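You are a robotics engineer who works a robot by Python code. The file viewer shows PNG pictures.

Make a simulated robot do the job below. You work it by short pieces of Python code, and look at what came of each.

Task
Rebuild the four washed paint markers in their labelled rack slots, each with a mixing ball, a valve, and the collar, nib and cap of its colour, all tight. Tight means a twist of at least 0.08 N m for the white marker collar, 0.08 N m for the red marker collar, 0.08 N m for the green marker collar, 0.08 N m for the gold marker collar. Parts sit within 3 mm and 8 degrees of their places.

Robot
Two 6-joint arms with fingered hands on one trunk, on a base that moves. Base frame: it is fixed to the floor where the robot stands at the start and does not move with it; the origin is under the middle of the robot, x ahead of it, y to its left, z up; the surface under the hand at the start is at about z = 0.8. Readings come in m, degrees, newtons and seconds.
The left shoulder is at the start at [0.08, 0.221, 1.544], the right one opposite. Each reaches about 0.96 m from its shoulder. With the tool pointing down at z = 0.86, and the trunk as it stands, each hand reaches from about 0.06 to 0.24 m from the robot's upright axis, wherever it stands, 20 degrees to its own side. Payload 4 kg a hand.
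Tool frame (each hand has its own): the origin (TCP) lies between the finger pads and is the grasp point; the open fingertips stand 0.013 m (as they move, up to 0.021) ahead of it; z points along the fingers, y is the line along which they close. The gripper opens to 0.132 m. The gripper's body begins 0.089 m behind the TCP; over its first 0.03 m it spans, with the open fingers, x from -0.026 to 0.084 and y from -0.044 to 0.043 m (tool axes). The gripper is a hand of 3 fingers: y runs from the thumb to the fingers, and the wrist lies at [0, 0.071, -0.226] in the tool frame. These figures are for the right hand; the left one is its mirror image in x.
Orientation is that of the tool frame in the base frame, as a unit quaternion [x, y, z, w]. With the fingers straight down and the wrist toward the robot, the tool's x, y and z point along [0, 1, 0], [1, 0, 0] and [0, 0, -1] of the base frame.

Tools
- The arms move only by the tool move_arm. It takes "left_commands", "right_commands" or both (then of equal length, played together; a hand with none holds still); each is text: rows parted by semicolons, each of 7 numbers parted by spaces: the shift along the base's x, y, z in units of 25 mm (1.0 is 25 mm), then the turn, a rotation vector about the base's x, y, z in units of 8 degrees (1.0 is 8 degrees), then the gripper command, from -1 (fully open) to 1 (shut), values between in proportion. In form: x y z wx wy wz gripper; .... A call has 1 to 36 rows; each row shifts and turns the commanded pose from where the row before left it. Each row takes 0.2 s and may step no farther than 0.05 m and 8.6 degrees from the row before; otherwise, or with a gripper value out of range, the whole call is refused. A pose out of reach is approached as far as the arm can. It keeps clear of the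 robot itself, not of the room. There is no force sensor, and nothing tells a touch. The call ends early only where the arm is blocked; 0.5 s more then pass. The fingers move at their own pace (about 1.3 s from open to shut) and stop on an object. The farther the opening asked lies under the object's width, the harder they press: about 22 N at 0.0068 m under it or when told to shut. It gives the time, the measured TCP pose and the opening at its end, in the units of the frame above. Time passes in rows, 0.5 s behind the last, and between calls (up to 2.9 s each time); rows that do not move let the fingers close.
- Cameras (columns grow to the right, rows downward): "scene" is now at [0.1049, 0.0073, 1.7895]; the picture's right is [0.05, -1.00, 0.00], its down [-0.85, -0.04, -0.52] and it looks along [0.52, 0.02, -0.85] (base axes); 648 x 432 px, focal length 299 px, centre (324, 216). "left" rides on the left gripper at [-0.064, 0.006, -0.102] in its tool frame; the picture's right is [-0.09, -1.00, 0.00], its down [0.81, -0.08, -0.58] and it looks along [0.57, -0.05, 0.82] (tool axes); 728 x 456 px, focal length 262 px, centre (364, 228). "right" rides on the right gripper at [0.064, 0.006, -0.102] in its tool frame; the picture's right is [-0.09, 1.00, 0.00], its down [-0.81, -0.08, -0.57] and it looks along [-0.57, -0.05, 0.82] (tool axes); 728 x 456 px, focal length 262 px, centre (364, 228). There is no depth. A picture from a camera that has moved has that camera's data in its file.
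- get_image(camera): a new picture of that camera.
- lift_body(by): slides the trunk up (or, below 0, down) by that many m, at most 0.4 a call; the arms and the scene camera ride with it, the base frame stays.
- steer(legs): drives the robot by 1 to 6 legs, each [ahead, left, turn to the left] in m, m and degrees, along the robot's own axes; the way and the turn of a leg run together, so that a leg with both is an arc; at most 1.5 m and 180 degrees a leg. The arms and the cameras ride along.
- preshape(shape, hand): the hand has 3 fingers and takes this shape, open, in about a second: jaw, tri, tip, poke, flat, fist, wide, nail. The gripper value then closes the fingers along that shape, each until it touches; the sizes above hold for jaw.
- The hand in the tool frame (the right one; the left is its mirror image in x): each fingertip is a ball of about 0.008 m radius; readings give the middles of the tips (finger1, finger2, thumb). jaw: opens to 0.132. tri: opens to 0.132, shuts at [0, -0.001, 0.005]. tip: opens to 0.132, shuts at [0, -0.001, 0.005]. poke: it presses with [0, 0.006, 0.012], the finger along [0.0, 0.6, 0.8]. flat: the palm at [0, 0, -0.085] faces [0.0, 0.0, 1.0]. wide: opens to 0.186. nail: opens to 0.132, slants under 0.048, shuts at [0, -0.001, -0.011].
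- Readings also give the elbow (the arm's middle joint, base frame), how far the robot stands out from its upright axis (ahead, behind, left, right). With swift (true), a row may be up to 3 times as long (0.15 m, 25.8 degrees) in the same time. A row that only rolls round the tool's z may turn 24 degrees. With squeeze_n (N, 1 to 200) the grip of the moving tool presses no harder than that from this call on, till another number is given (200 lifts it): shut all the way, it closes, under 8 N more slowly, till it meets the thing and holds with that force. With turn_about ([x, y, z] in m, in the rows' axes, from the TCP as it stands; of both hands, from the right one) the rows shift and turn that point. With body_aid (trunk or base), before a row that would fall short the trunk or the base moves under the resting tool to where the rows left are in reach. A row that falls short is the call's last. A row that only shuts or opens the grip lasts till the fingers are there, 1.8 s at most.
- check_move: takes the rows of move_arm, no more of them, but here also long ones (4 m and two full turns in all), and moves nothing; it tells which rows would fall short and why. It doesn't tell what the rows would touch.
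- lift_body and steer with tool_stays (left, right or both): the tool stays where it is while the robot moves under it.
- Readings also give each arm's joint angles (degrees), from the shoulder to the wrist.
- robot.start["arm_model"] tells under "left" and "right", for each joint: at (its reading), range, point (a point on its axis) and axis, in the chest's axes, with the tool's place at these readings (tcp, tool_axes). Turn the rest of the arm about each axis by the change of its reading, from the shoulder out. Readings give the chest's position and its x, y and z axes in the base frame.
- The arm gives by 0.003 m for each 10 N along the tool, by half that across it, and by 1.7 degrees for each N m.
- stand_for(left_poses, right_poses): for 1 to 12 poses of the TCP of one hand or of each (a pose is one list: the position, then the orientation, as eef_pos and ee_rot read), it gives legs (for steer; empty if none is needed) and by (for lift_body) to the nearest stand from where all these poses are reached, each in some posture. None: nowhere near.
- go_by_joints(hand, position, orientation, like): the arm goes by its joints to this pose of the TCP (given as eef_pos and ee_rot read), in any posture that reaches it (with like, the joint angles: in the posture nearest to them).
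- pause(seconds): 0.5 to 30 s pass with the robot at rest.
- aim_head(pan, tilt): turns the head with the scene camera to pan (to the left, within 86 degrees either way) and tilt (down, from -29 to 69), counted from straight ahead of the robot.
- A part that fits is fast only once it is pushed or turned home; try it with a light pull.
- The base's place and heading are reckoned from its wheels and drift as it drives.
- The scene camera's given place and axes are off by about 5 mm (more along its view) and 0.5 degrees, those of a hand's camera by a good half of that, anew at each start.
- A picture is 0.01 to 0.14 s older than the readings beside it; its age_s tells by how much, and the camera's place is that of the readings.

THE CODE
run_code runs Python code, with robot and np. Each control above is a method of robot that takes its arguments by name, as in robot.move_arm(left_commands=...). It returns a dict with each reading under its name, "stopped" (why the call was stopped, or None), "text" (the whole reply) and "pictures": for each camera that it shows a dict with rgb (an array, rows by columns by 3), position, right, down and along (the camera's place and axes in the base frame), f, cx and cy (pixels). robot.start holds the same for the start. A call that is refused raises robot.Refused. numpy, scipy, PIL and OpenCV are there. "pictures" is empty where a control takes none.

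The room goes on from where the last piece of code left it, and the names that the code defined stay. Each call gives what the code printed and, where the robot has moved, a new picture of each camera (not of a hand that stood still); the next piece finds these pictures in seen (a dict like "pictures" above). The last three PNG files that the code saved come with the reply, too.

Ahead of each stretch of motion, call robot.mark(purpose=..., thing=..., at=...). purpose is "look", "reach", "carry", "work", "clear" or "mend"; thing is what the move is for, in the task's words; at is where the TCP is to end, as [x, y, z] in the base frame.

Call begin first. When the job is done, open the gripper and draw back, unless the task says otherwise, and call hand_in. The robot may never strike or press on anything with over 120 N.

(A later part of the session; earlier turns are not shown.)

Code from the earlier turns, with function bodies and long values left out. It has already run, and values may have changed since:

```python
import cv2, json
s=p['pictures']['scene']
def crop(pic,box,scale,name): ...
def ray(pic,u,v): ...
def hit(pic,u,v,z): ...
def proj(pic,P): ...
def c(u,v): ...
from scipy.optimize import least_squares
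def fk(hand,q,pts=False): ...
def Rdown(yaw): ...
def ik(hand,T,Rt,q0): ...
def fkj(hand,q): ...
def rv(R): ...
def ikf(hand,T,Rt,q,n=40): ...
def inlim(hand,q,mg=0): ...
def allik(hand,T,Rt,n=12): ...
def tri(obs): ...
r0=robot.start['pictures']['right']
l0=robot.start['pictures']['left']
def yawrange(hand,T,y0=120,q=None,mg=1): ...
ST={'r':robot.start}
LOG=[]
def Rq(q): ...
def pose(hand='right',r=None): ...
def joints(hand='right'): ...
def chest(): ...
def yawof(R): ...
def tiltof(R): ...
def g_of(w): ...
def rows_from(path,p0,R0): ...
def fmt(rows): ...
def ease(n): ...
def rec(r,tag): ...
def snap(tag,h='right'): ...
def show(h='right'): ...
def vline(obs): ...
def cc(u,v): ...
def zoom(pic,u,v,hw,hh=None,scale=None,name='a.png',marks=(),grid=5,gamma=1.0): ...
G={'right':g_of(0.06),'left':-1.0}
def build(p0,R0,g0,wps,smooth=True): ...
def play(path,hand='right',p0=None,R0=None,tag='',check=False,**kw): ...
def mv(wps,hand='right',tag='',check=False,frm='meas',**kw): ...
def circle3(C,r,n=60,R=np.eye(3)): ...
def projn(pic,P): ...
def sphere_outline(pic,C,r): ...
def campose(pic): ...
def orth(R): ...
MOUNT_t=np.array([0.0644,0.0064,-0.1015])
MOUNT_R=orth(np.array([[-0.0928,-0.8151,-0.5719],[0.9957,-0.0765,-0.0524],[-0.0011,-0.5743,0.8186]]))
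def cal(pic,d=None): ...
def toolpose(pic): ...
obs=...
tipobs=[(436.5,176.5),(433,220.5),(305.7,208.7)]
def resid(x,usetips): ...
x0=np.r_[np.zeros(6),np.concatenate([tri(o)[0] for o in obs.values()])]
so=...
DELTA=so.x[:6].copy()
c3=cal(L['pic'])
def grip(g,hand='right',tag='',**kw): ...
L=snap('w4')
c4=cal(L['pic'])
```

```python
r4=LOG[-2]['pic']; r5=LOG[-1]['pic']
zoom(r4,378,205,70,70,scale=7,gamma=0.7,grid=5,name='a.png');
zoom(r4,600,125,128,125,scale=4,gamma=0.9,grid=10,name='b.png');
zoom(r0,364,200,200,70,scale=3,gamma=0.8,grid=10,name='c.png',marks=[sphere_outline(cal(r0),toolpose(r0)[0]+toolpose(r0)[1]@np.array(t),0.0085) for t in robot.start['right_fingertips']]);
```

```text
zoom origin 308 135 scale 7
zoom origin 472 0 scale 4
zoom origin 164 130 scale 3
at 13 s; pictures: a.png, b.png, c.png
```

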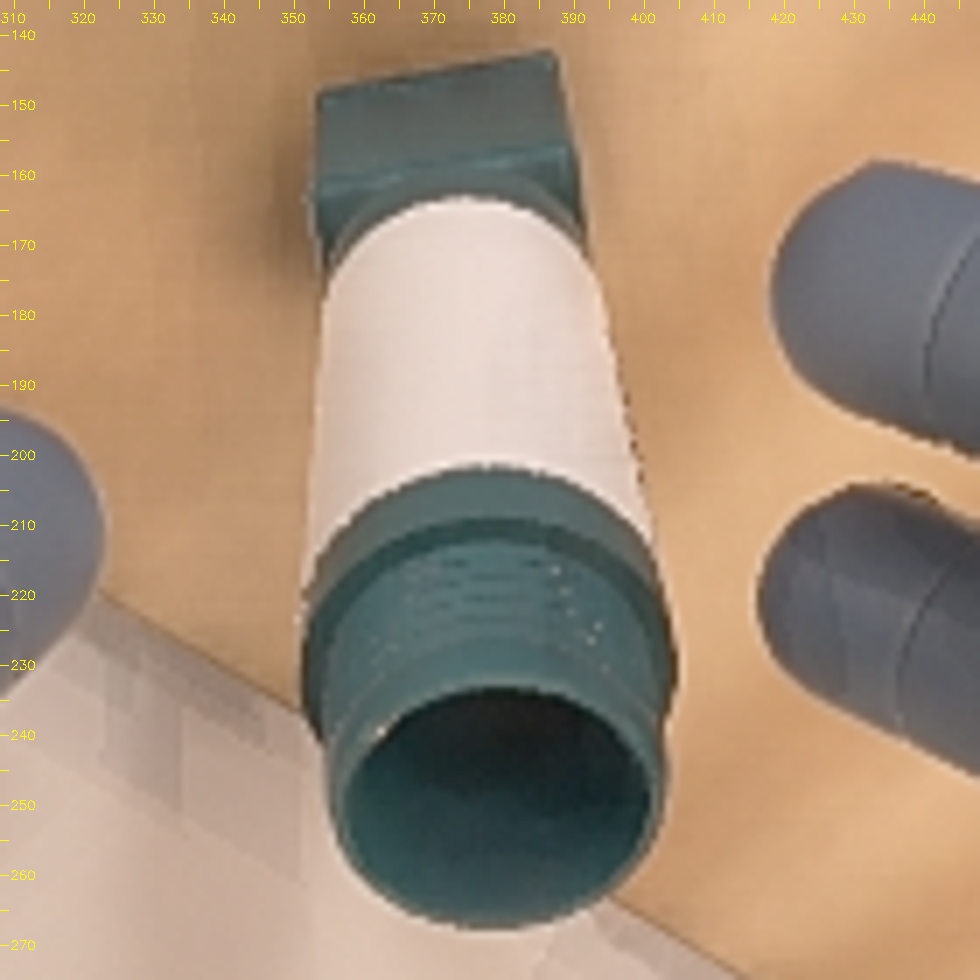

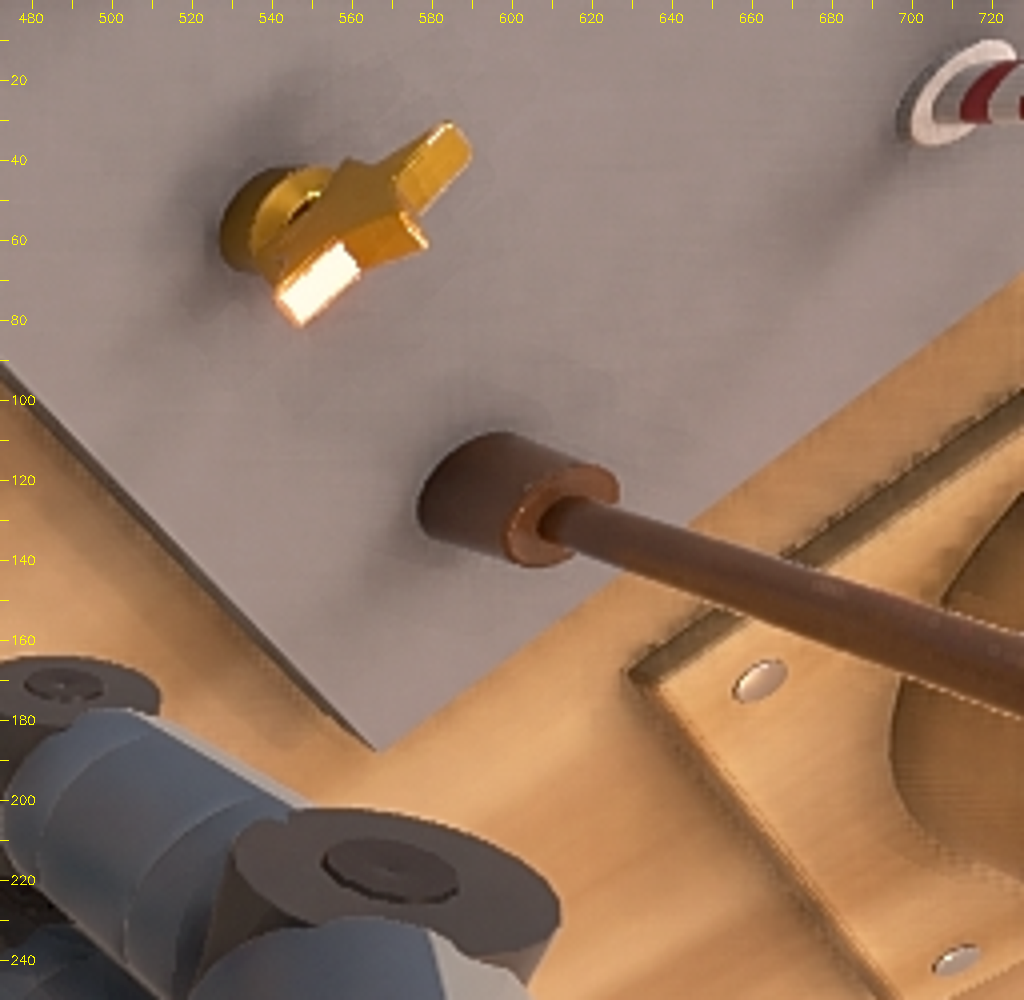

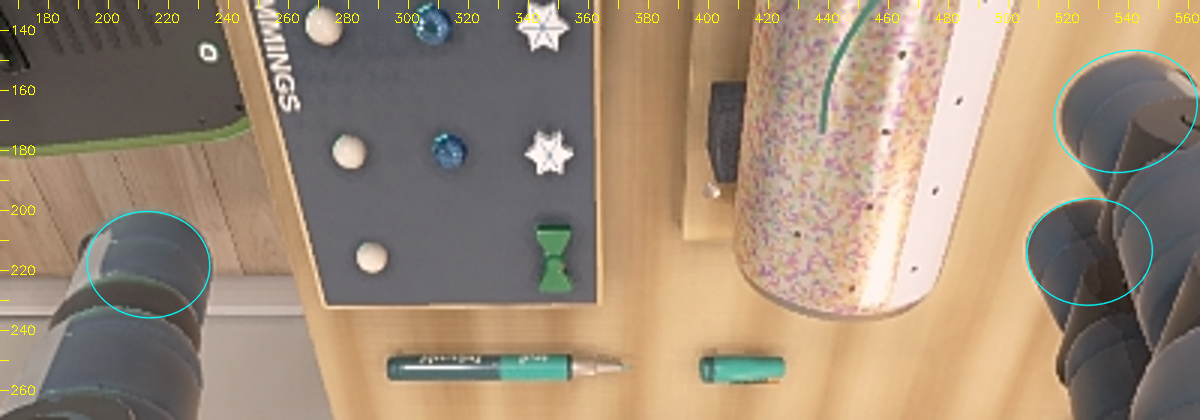

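```python
def view(l):
    pt,Rt=toolpose(l['pic']); p=(pt+l['p'])/2; R=orth(Rt*0.6+l['R']*0.4); return p,R
def camof(p,R,d=None,rgb=None):
    d=DELTA if d is None else d
    o=p+R@(MOUNT_t+MOUNT_R@d[:3]); R2=R@MOUNT_R@cv2.Rodrigues(np.array(d[3:6],float))[0]
    return dict(rgb=rgb,position=o,right=R2[:,0],down=R2[:,1],along=R2[:,2],f=262.0,cx=364.,cy=228.)
LV={l['tag']:l for l in LOG}
def barrel_pts(x):
    cx,cy,z0,a,yaw,H,h1=x; e=np.array([np.cos(yaw),np.sin(yaw),0]);n=np.array([-np.sin(yaw),np.cos(yaw),0]);C=np.array([cx,cy,z0])
    return {'neck':C+[0,0,H],'c1':C+(n-e)*a/2,'c2':C+(n+e)*a/2,'t1':C+(n-e)*a/2+[0,0,h1],'t2':C+(n+e)*a/2+[0,0,h1]}
OB=[('w1','neck',331.9,185.9),('w2','neck',365.6,191.6),('w3','neck',379.0,248.8),
('w1','c1',336,136.7),('w2','c1',349.6,130.3),('w3','c1',353.4,148),('w1','c2',353.2,147),('w2','c2',376.7,125.9),('w3','c2',387.3,142),
('w2','t1',349.0,138.5),('w3','t1',352.6,162),('w2','t2',377.6,134.3),('w3','t2',390,155.7),
('w1','mat',408.5,224.5),('w2','mat',517,162),('w3','mat',566.5,188),('w2','scr',591.7,149),('w3','scr',662,170),('w2','scr2',640,209),('w3','scr2',711,240),('w1','scr',445,240),('w2','star',488,78),('w3','star',547,82)]
VN=['w1','w2','w3'];LN=['mat','scr','scr2','star']
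def resid2(x):
    d=x[:6];res=list(d[:3]/0.003)+list(d[3:]/np.radians(0.3))
    P=barrel_pts(x[6:13]);k=13
    for n in LN: P[n]=x[k:k+3];k+=3
    C={}
    for n in VN:
        p,R=view(LV[n]);e=x[k:k+6];k+=6;res+=list(e[:3]/0.0004)+list(e[3:]/np.radians(0.08))
        C[n]=camof(p+e[:3],cv2.Rodrigues(e[3:].copy())[0]@R,d)
    for vn,ln,u,v in OB: res+=list((proj(C[vn],P[ln])-[u,v])/(0.5 if (vn,ln)!=('w1','scr') else 2))
    c0=camof(np.zeros(3),np.eye(3),d)
    for t,uv in zip(LV['w2']['tips'],tipobs): res+=list((proj(c0,t)-uv)/[1.0,2.5])
    return np.array(res)
x0=np.r_[DELTA,0.665,-0.585,0.8,0.022,np.radians(43),0.095,0.02,0.79,-0.53,0.81,0.83,-0.48,0.81,0.89,-0.48,0.81,0.72,-0.5,0.83,np.zeros(18)]
so=least_squares(resid2,x0,x_scale=0.001);cov=np.linalg.pinv(so.jac.T@so.jac);sd=np.sqrt(np.diag(cov))
print(so.cost,'tool off',(MOUNT_R@so.x[:3]*1000).round(2),np.degrees(so.x[3:6]).round(2));print(so.x[6:13].round(4),sd[6:13].round(4));print(so.x[13:25].round(4));print((so.x[25:]*1000).round(1))
p,R=view(LV['w3']);e=so.x[-6:]
print('barrel in tool',R.T@(barrel_pts(so.x[6:13])['neck']-p-e[:3]))
```

```text
8.24274509119681 tool off [-2.35 -3.51  0.08] [-0.21  0.01 -0.02]
[ 0.6669 -0.5871  0.8023  0.022   0.7334  0.0921  0.0244] [0.0007 0.0007 0.0027 0.0003 0.0114 0.0015 0.0009]
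[ 0.7777 -0.5296  0.8197  0.8262 -0.4883  0.8117  0.9217 -0.4961  0.811   0.7035 -0.5035  0.8394]
[-0.1  0.  -0.   0.1 -0.1 -0.3  0.5  0.1 -0.1 -0.1 -0.2  0.  -0.4 -0.1  0.1 -0.   0.2  0.3]
barrel in tool [-0.00319526  0.00270793 -0.02349568]
at 13 s; pictures: none, as the robot has not moved
```

```python
DELTA=so.x[:6].copy()
l1=robot.get_image(camera='left')['pictures']['left']
for nm,a,b in[('leg1',(409,309),(443,308)),('wallbase',(330,348),(330,351)),('leg2',(389,354),(420,354)),('cab corner',(620,151),(675,150)),('leg3',(561,232),(603,230))]:
    print(nm,hit(l1,*b,0).round(2),hit(l0,*a,0).round(2), tri([(l0,*a),(l1,*b)]))
print('white thing',hit(l1,232,287,0).round(2), 'scene leg',hit(s,57,207,0).round(2))
print(ST['r']['left_eef_pos'],ST['r']['left_elbow'])
crop(l1,(0,0,728,456),2,'a.png')
```

```text
leg1 [-0.17  2.07  0.  ] [-0.17  2.08  0.  ] (array([-0.1666776 ,  2.06411394,  0.00858814]), [0.0043, 0.0043])
wallbase [0.57 2.65 0.  ] [0.34 2.6  0.  ] (array([-0.09155653, -9.77701722,  7.13144057]), [0.0991, 0.0991])
leg2 [-0.13  2.63  0.  ] [-0.12  2.64  0.  ] (array([-0.0946164 ,  2.50485735,  0.0747408 ]), [0.0015, 0.0015])
cab corner [-0.89  0.95  0.  ] [-0.87  0.95  0.  ] (array([-0.78109414,  0.92686957,  0.09077229]), [0.0014, 0.0014])
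leg3 [-0.84  1.38  0.  ] [-0.85  1.39  0.  ] (array([-0.83995008,  1.37848238,  0.00324087]), [0.0046, 0.0046])
white thing [1.18 1.98 0.  ] scene leg [ 1.18  1.96 -0.  ]
[0.4723, 0.7582, 1.0119] [0.3941, 0.4462, 1.2451]
at 13 s; pictures: a.png
```

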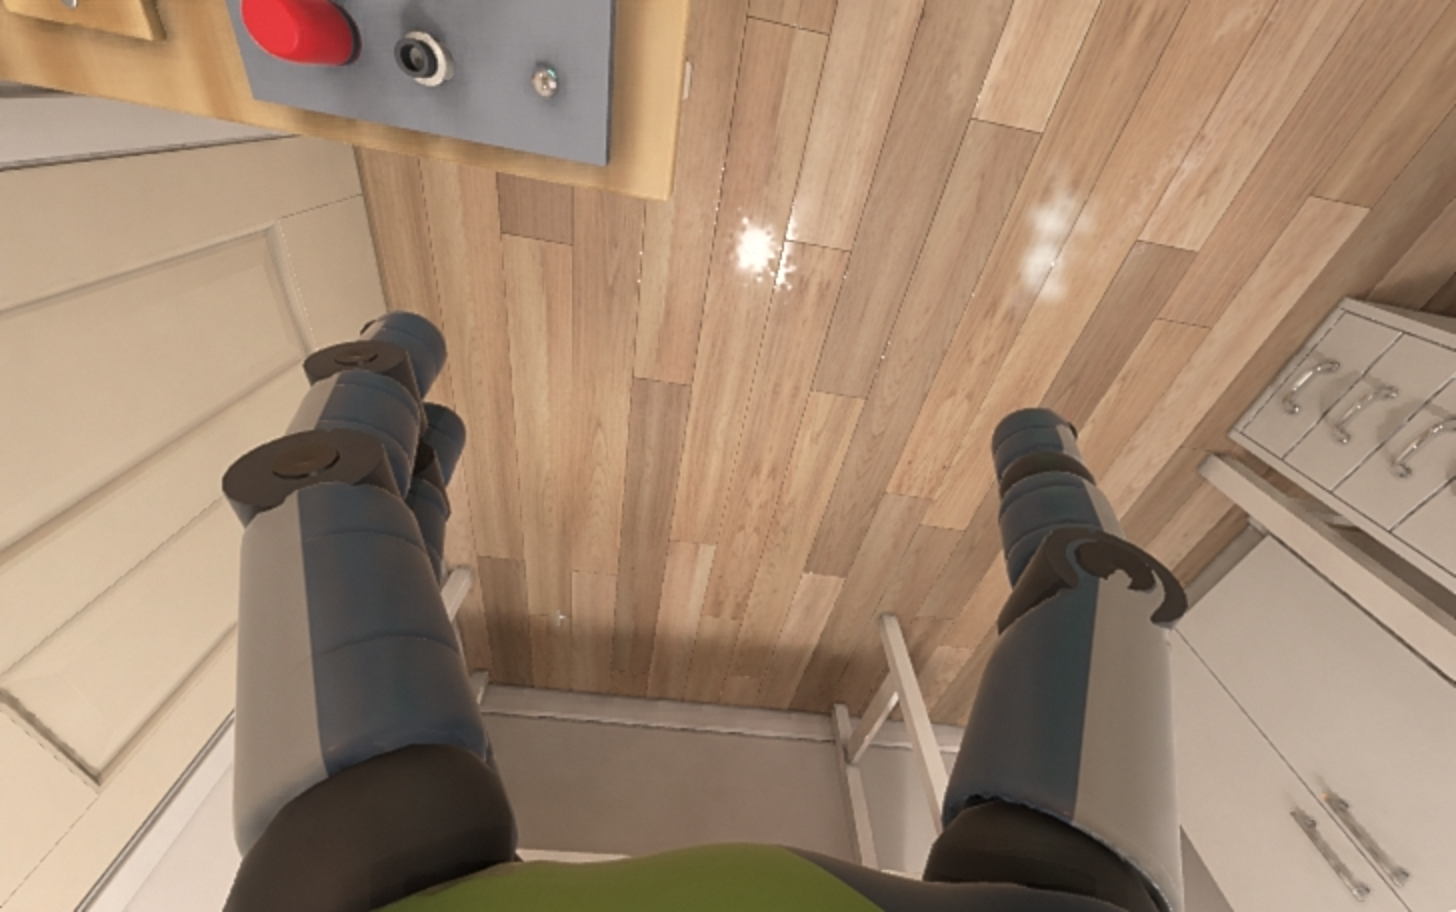

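```python
def spline_path(p0,R0,g0,pts,R1,g1=None,step=0.035,rstart=0.0,rend=1.0,gstart=0.0,gend=1.0,rad=0.03,n=None,wv=6.5):
    """polyline with rounded corners, eased; rotation and grip blended over a share of the way"""
    P=[np.array(p0,float)]+[np.array(p,float) for p in pts];D=[P[0]]
    for i in range(1,len(P)-1):
        a,b,c_=P[i-1],P[i],P[i+1];la,lc=np.linalg.norm(b-a),np.linalg.norm(c_-b)
        ra=min(rad,la*0.5);rc=min(rad*1.5,lc*0.5);A=b+(a-b)/la*ra;C=b+(c_-b)/lc*rc
        for t in np.linspace(0,1,9): D.append((1-t)**2*A+2*t*(1-t)*b+t*t*C)
    D.append(P[-1]);D=np.array(D);S=np.r_[0,np.cumsum(np.linalg.norm(np.diff(D,axis=0),axis=1))]
    r=rv(R1@R0.T);ang=np.degrees(np.linalg.norm(r))
    n=n or int(np.ceil(max(S[-1]/step,ang/wv/(rend-rstart),2)))
    g1=g0 if g1 is None else g1
    tt=np.arange(1,n+1)/n; es=0.3*tt+0.7*(3*tt**2-2*tt**3)
    path=[]
    for t in es:
        p=np.array([np.interp(t*S[-1],S,D[:,k]) for k in range(3)])
        a=np.clip((t-rstart)/(rend-rstart),0,1);b=np.clip((t-gstart)/(gend-gstart),0,1)
        path.append((p,cv2.Rodrigues(r*a)[0]@R0,g0+(g1-g0)*b))
    return path
p0,R0=view(LOG[-1])
path=spline_path(p0,R0,1.0,[p0+[0,0.004,0.125],[0.62,-0.12,1.02]],Rdown(82),rstart=0.2,rad=0.05,step=0.034)
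play(path,p0=p0,R0=R0,check=True)
print(len(path),[x[0].round(3).tolist() for x in path[:9]])
```

```text
right hand would fall short: row 11, 12, 13, 14, 15, 16 (row 11: joint 5 at its end (1 is at the shoulder); short by 0.022 m and 2.0 degrees; no clear posture reaches the last pose from here; it does with the base 0.0 m ahead and 0.1 to the left; it does with the tool turned by [9.0, -12.0, 0.0] degrees about the base axes; with body_aid the robot looks for a place from which the rows are in reach)
right fingertips at the last pose, as now bent (base frame): [[0.61, -0.109, 1.014], [0.635, -0.102, 1.015], [0.617, -0.139, 1.016]]
17 [[0.663, -0.586, 0.885], [0.663, -0.585, 0.906], [0.663, -0.584, 0.934], [0.663, -0.579, 0.966], [0.661, -0.552, 0.991], [0.657, -0.513, 0.999], [0.653, -0.47, 1.002], [0.649, -0.425, 1.004], [0.644, -0.381, 1.007]]
at 13 s; pictures: scene
```

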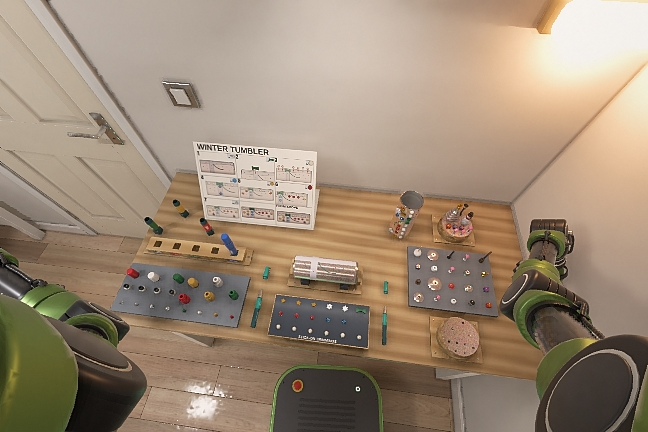

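```python
def chk(path,p0,R0,hand='right'):
    t=robot.check_move(**{hand+'_commands':fmt(rows_from(path,p0,R0)[:36])})['text']; ok=t.startswith('every row'); 
    if not ok: print(t)
    return ok
path=spline_path(p0,R0,1.0,[p0+[0,0.004,0.125],[0.59,-0.38,1.02]],Rdown(90),rstart=0.25,rad=0.05,step=0.028)
if chk(path,p0,R0):
    robot.mark(purpose='carry',thing='white marker barrel',at=[0.76,0.627,0.875])
    play(path,p0=p0,R0=R0,tag='w5'); L=snap('w5'); print(ST['r']['right_fingertips'])
```

```text
w5 rows 12 err mm [-0.1  0.1  0.7] deg [ 0.11 -0.11 -0.11]
t 17.1 stop None p [ 0.5899 -0.3799  1.0207] yaw 89.9 tilt 0.16 w 0.0125 q [  20.    -9.   118.6  -36.9  -92.7 -117.6] chest [0.2167, 0.0205, 1.5446]
[[0.0126, -0.0035, 0.0017], [-0.0128, 0.0168, 0.005], [0.0007, -0.014, 0.002]]
at 17 s; pictures: scene, right
```

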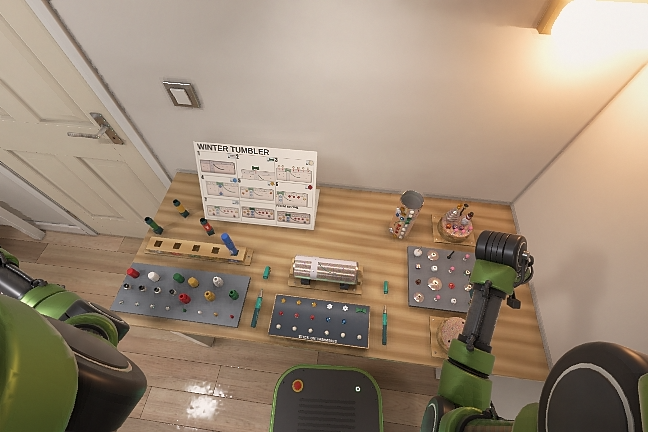

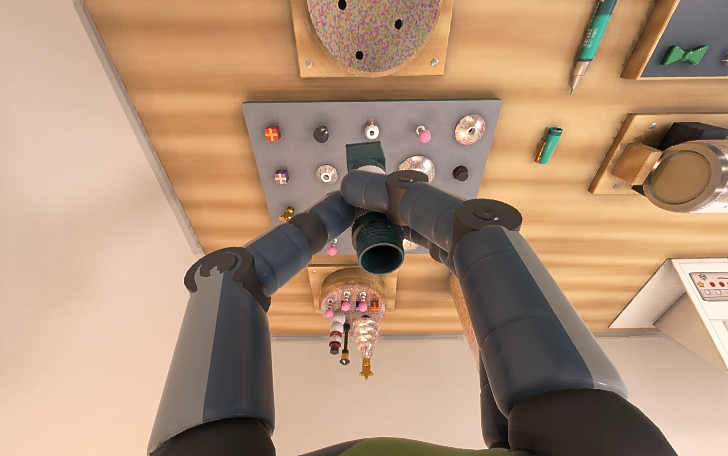

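```python
r6=L['pic']
zoom(r6,372,208,72,72,scale=7,gamma=0.6,grid=5,name='a.png');
```

```text
zoom origin 300 136 scale 7
at 17 s; pictures: a.png
```

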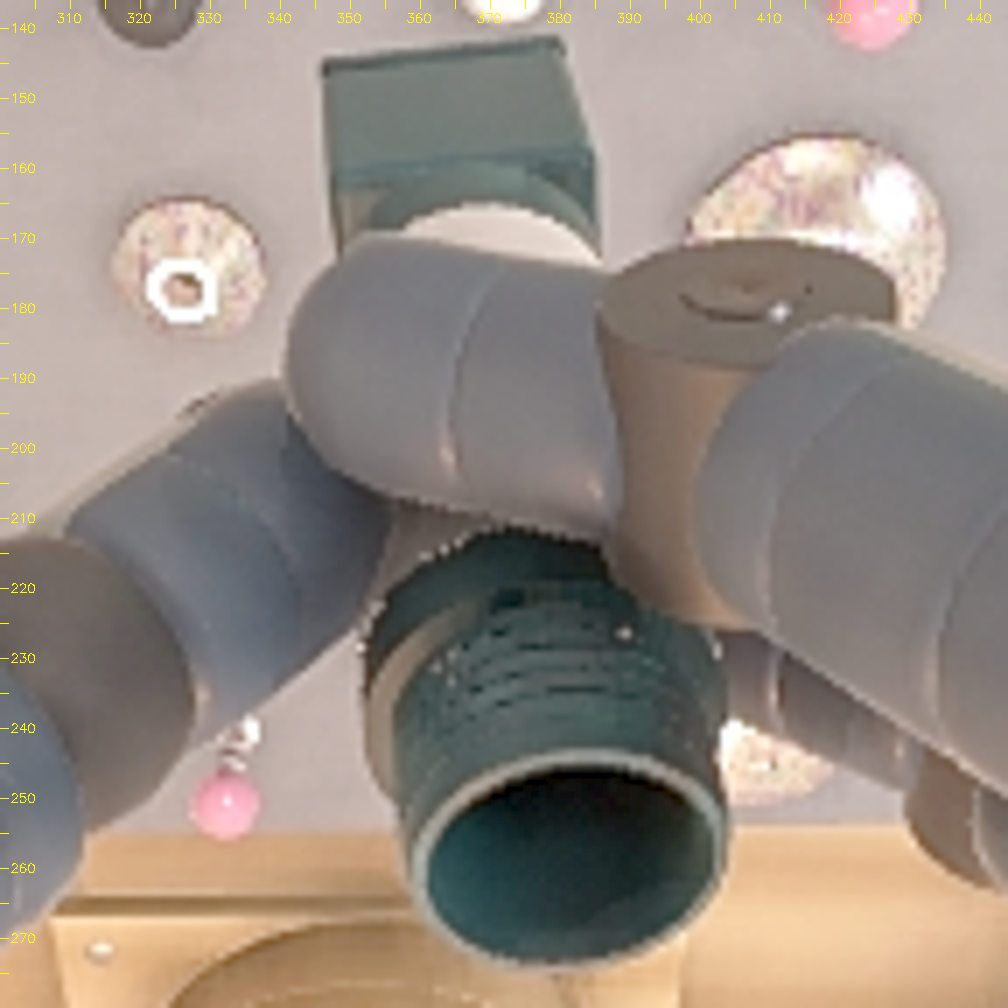

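```python
BA_,BH,BH1,BRN=0.022,0.0921,0.0244,0.009
C0=camof(np.zeros(3),np.eye(3))
def fit_barrel(c1,c2,t1,t2,ext,pic=None):
    # pose in the tool frame; local z up along barrel (= -tool z), ext: rim outer extremes (left,right,top,bottom)
    def model(x):
        B=x[:3];R=cv2.Rodrigues(x[3:6].copy())[0]
        loc={'c1':[BA_/2,-BA_/2,0],'c2':[BA_/2,BA_/2,0],'t1':[BA_/2,-BA_/2,-BH1],'t2':[BA_/2,BA_/2,-BH1]}
        P={k:B+R@np.array(v) for k,v in loc.items()}
        rim=projn(C0,circle3(B+R@[0,0,-BH],x[6],120,R))
        return P,rim,B,R
    def f(x):
        P,rim,B,R=model(x);res=[]
        for k,uv in(('c1',c1),('c2',c2),('t1',t1),('t2',t2)):
            if uv is not None: res+=list((proj(C0,P[k])-uv)/0.4)
        res+=list((np.array([rim[:,0].min(),rim[:,0].max(),rim[:,1].min(),rim[:,1].max()])-ext)/0.4)
        res.append((x[6]-BRN)/0.0002)
        return np.array(res)
    so=least_squares(f,[0,0,0.068,0,0,0,BRN],x_scale=0.001);P,rim,B,R=model(so.x)
    sd=np.sqrt(np.diag(np.linalg.inv(so.jac.T@so.jac)))
    print('foot',(B*1000).round(1),'rot',np.degrees(so.x[3:6]).round(1),'top',((B+R@[0,0,-BH])*1000).round(1),'rn',so.x[6].round(4),'cost',round(so.cost,1),'sd',(sd[:3]*1000).round(1),np.degrees(sd[3:6]).round(1))
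    return B,R
print('before grasp'); fit_barrel((353.4,148),(387.3,142),(352.6,162),(390,155.7),(354.7,403.2,230.5,268.2))
print('now'); Bw,Rw=fit_barrel((346,144.5),(380.2,141),(347.2,161.3),(385,157.3),(358.2,404.7,242.8,275.3))
```

```text
before grasp
foot [-2.9  3.1 67.2] rot [-0.2 -0.2 -4.7] top [ -2.7   2.7 -24.9] rn 0.0092 cost 2.4 sd [0.3 0.2 1. ] [0.1 0.4 0.7]
now
foot [-0.7 -2.5 67.3] rot [3.7 4.7 0.7] top [ -8.3   3.4 -24.3] rn 0.0092 cost 1.6 sd [0.3 0.2 0.9] [0.2 0.4 0.7]
at 17 s; pictures: none, as the robot has not moved
```

```python
robot.mark(purpose='carry',thing='white marker barrel',at=[0.76,0.627,0.875])
r=robot.steer(legs=[[0.0,0.71,0]]); ST['r']=r; show(); print(r['robot x, y, heading'],r['right_fingertips'])
L=snap('s0')
```

```text
t 21.9 stop None p [0.5969 0.311  1.0213] yaw 90.2 tilt 0.16 w 0.0123 q [  20.    -9.   118.6  -37.   -92.7 -117.6] chest [0.2224, 0.7102, 1.5447]
[0.2197, 0.707, 0.1] [[0.0119, -0.0048, 0.0], [-0.0118, 0.017, 0.0041], [0.0002, -0.0143, 0.0035]]
at 22 s; pictures: scene, right, left
```

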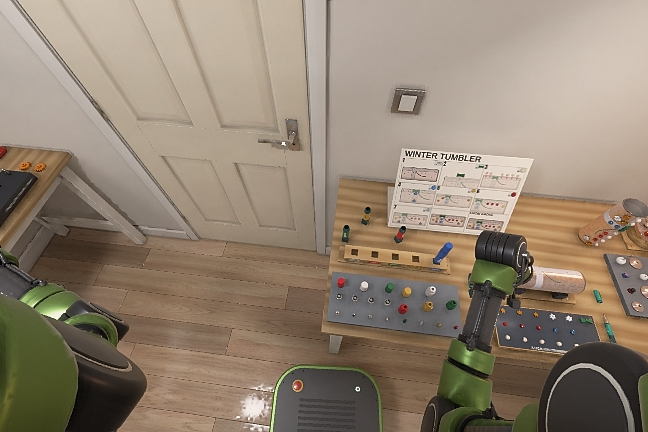

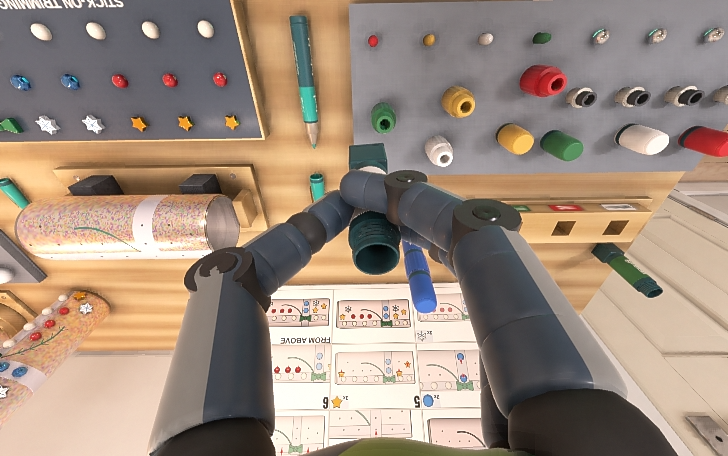

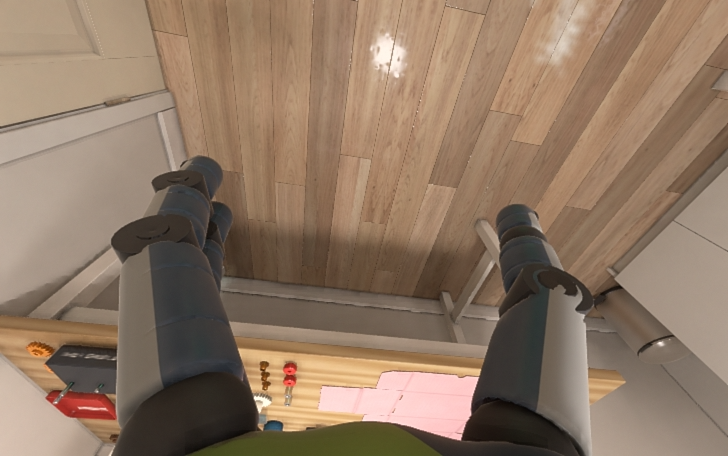

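```python
a0=L['pic']; s2=robot.get_image(camera='scene')['pictures']['scene']
zoom(a0,445,95,100,80,scale=6,gamma=0.9,grid=10,name='a.png');
zoom(a0,628,160,100,150,scale=4,gamma=0.9,grid=10,name='b.png');
zoom(a0,372,208,72,72,scale=7,gamma=0.6,grid=5,name='c.png');
```

```text
zoom origin 345 15 scale 6
zoom origin 528 10 scale 4
zoom origin 300 136 scale 7
at 22 s; pictures: a.png, b.png, c.png
```

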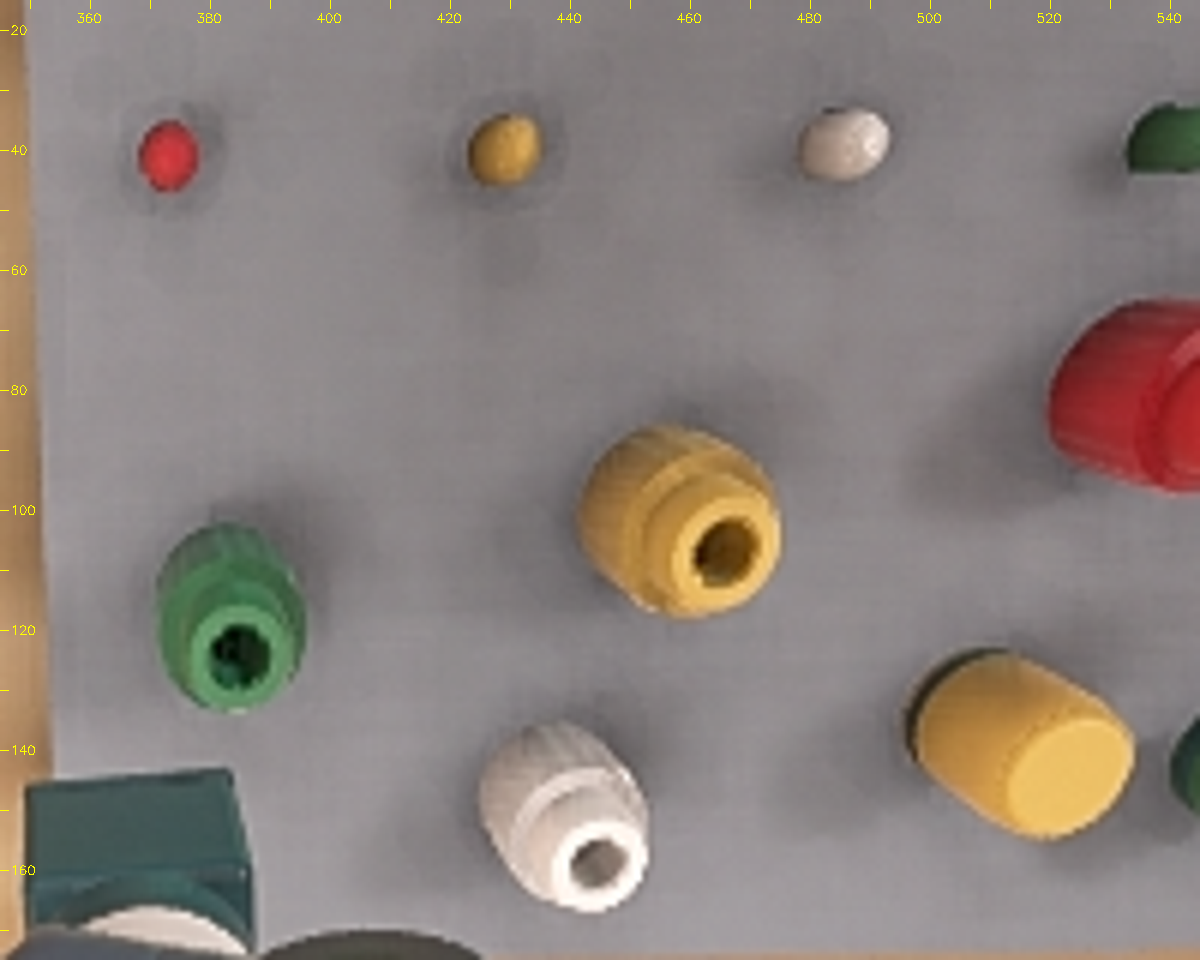

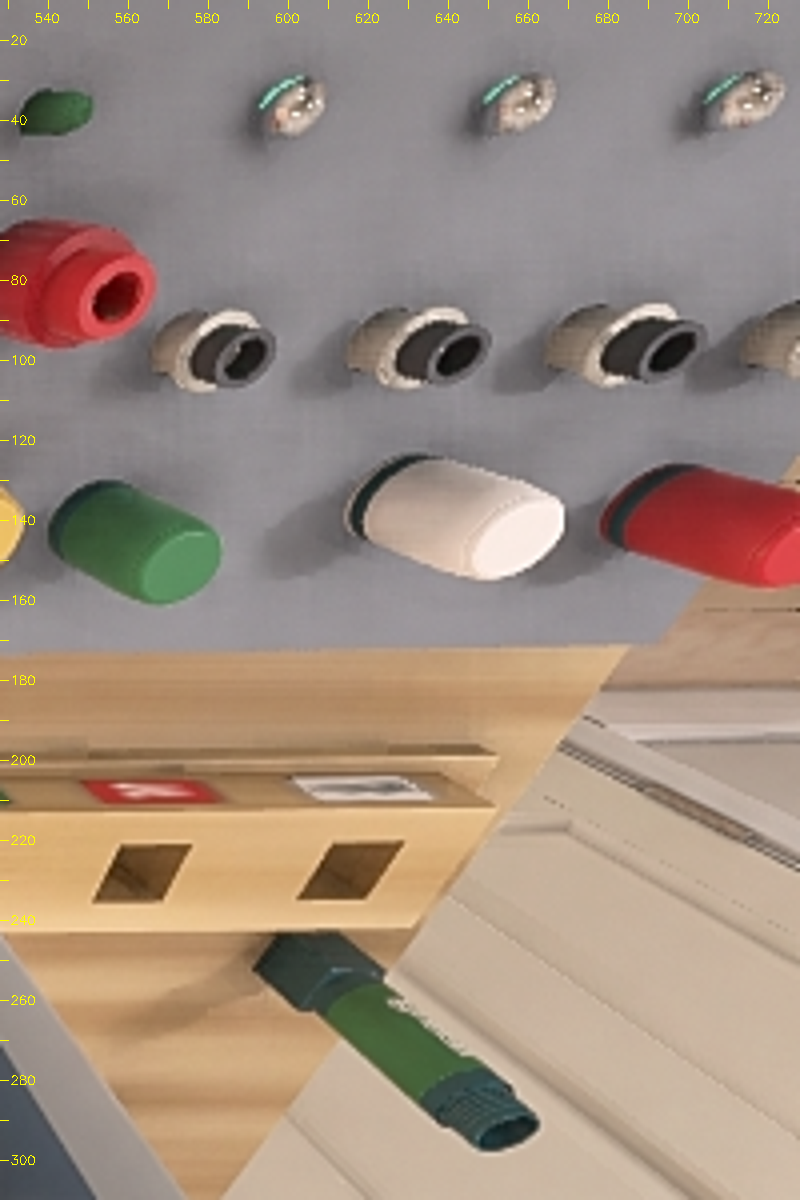

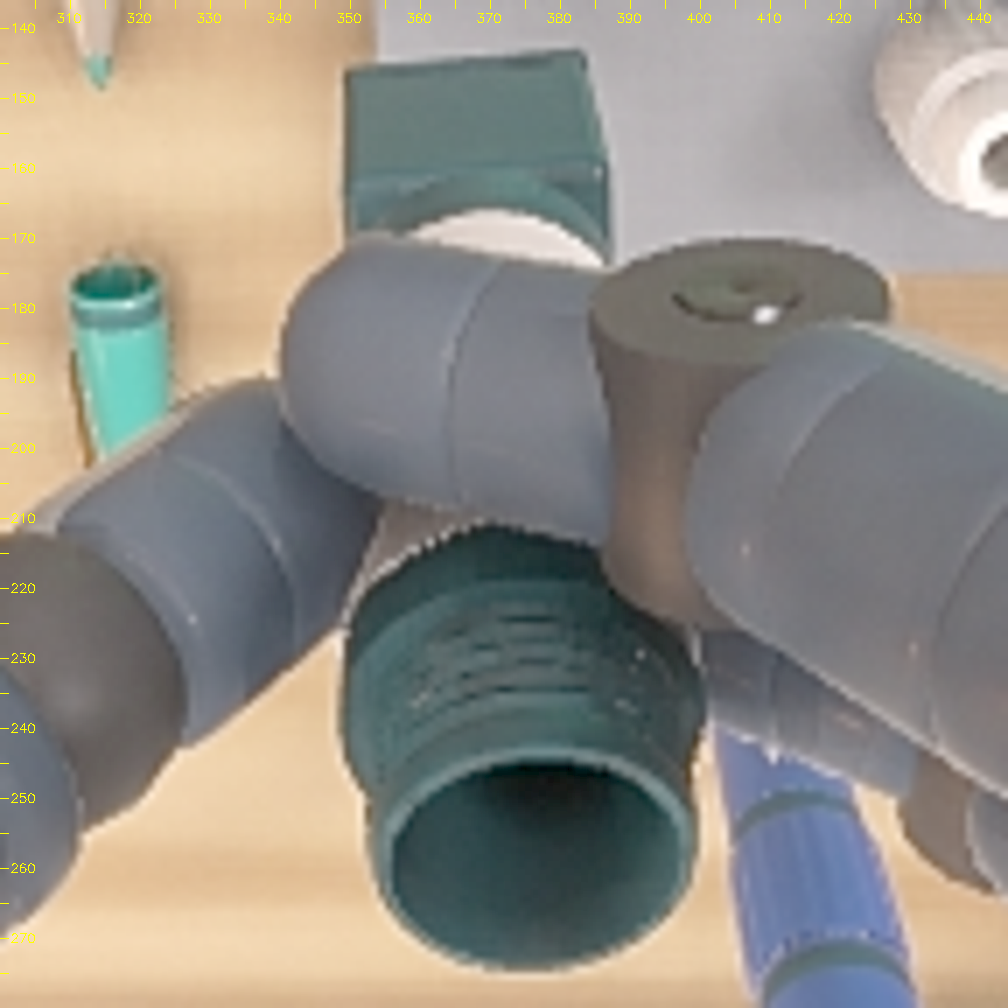

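```python
Bw,Rw=fit_barrel((349.2,146),(383.5,143),(349.3,162),(387,158.5),(352.9,399.7,242.5,275))
ca0=camof(*view(L),rgb=a0['rgb'])
def q4(u,v): return 528+u/4,10+v/4
for z in(.83,.835,.84):
    Wc=np.array([hit(ca0,*q4(*uv),z) for uv in[(333,842),(405,841),(370,898),(298,900)]]);Rc_=np.array([hit(ca0,*q4(*uv),z) for uv in[(122,845),(193,844),(164,901),(93,903)]])
    print(z,Wc.mean(0).round(4),Rc_.mean(0).round(4),[np.linalg.norm(Wc[i]-Wc[i-1]).round(4) for i in range(4)],np.degrees(np.arctan2(*(Wc.mean(0)-Rc_.mean(0))[1::-1])))
print(tri([(ca0,*q4(351.5,870)),(s2,353,252)]))
zoom(s2,395,270,70,70,scale=7,name='a.png');
```

```text
foot [-2.1 -0.4 67.5] rot [1.1 3.6 0.6] top [ -7.8   1.4 -24.4] rn 0.0091 cost 2.7 sd [0.3 0.2 0.9] [0.2 0.4 0.7]
0.83 [0.7726 0.6403 0.83  ] [0.7674 0.5693 0.83  ] [np.float64(0.0244), np.float64(0.0241), np.float64(0.024), np.float64(0.0248)] 85.79991443484181
0.835 [0.7686 0.6347 0.835 ] [0.7634 0.565  0.835 ] [np.float64(0.024), np.float64(0.0237), np.float64(0.0236), np.float64(0.0244)] 85.79991443484185
0.84 [0.7645 0.6291 0.84  ] [0.7595 0.5606 0.84  ] [np.float64(0.0236), np.float64(0.0233), np.float64(0.0232), np.float64(0.024)] 85.79991443484185
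(array([0.76564688, 0.6327579 , 0.83649885]), [0.0011, 0.0011])
zoom origin 325 200 scale 7
at 22 s; pictures: a.png
```

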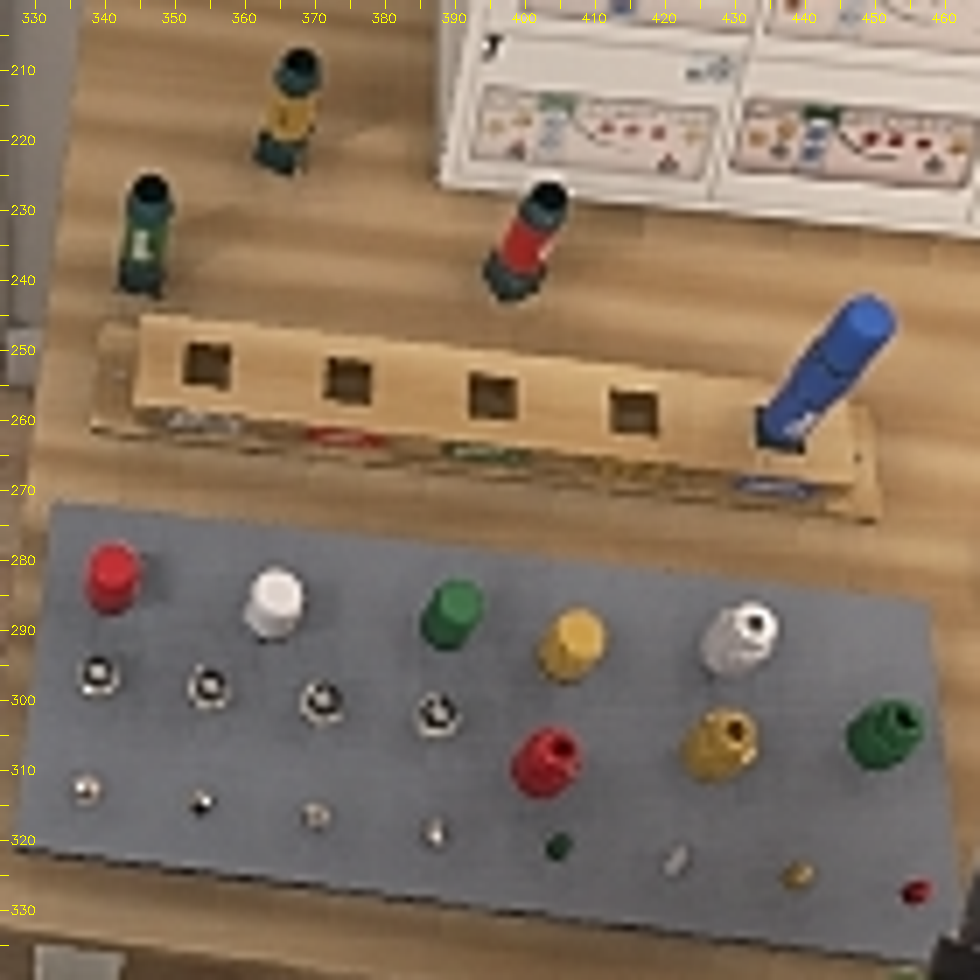

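```python
RY=85.8
Rt=Rdown(RY)@Rw.T; foot=np.array([0.7686,0.6347,0.875]); Tt=foot-Rt@Bw
p0,R0=view(L)
path=spline_path(p0,R0,1.0,[[0.66,0.50,0.99],Tt],Rt,rad=0.1,step=0.028)
print(Tt)
if chk(path,p0,R0):
    robot.mark(purpose='carry',thing='white marker barrel',at=[0.769,0.635,0.875])
    play(path,p0=p0,R0=R0,tag='s1'); L=snap('s1'); print(ST['r']['right_fingertips'])
```

```text
[0.76229805 0.63419663 0.94223349]
s1 rows 14 err mm [ 1.4 -0.2 -0.9] deg [-0.06  0.16  0.05]
t 25.2 stop None p [0.7637 0.634  0.9413] yaw 86.5 tilt 3.56 w 0.0123 q [ -25.2   18.7   72.2  -36.5 -105.7  -65.5] chest [0.2245, 0.7102, 1.5446]
[[0.0119, -0.0048, 0.0], [-0.0118, 0.017, 0.0041], [0.0002, -0.0143, 0.0035]]
at 25 s; pictures: scene, right
```

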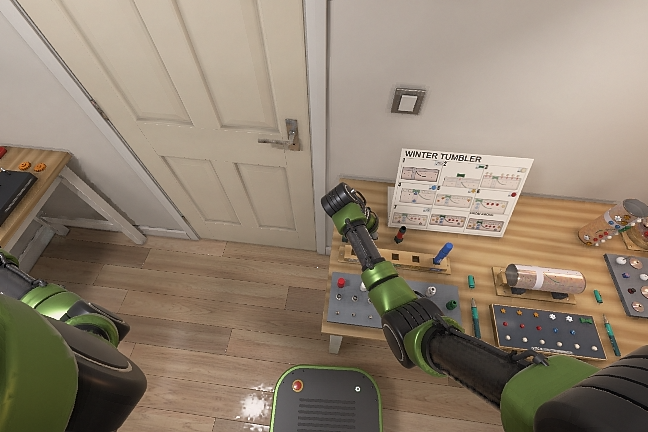

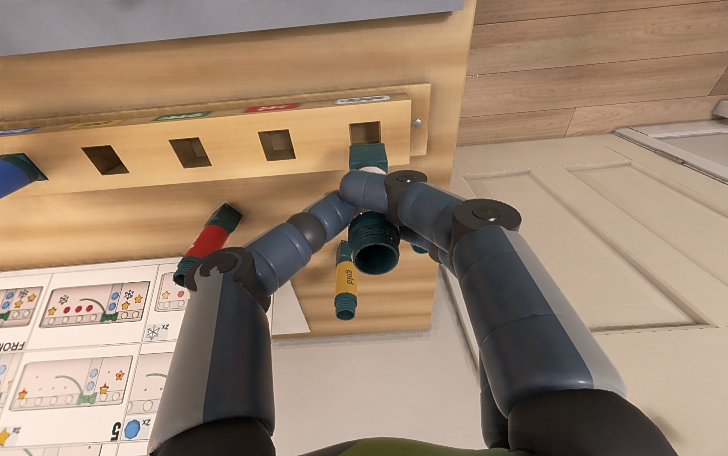

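```python
a1=L['pic']
zoom(a1,368,145,36,36,scale=14,gamma=0.7,grid=5,name='a.png');
zoom(a1,190,150,120,40,scale=6,gamma=0.8,grid=10,name='b.png');
zoom(a1,376,250,40,40,scale=12,gamma=0.6,grid=5,name='c.png');
```

```text
zoom origin 332 109 scale 14
zoom origin 70 110 scale 6
zoom origin 336 210 scale 12
at 25 s; pictures: a.png, b.png, c.png
```

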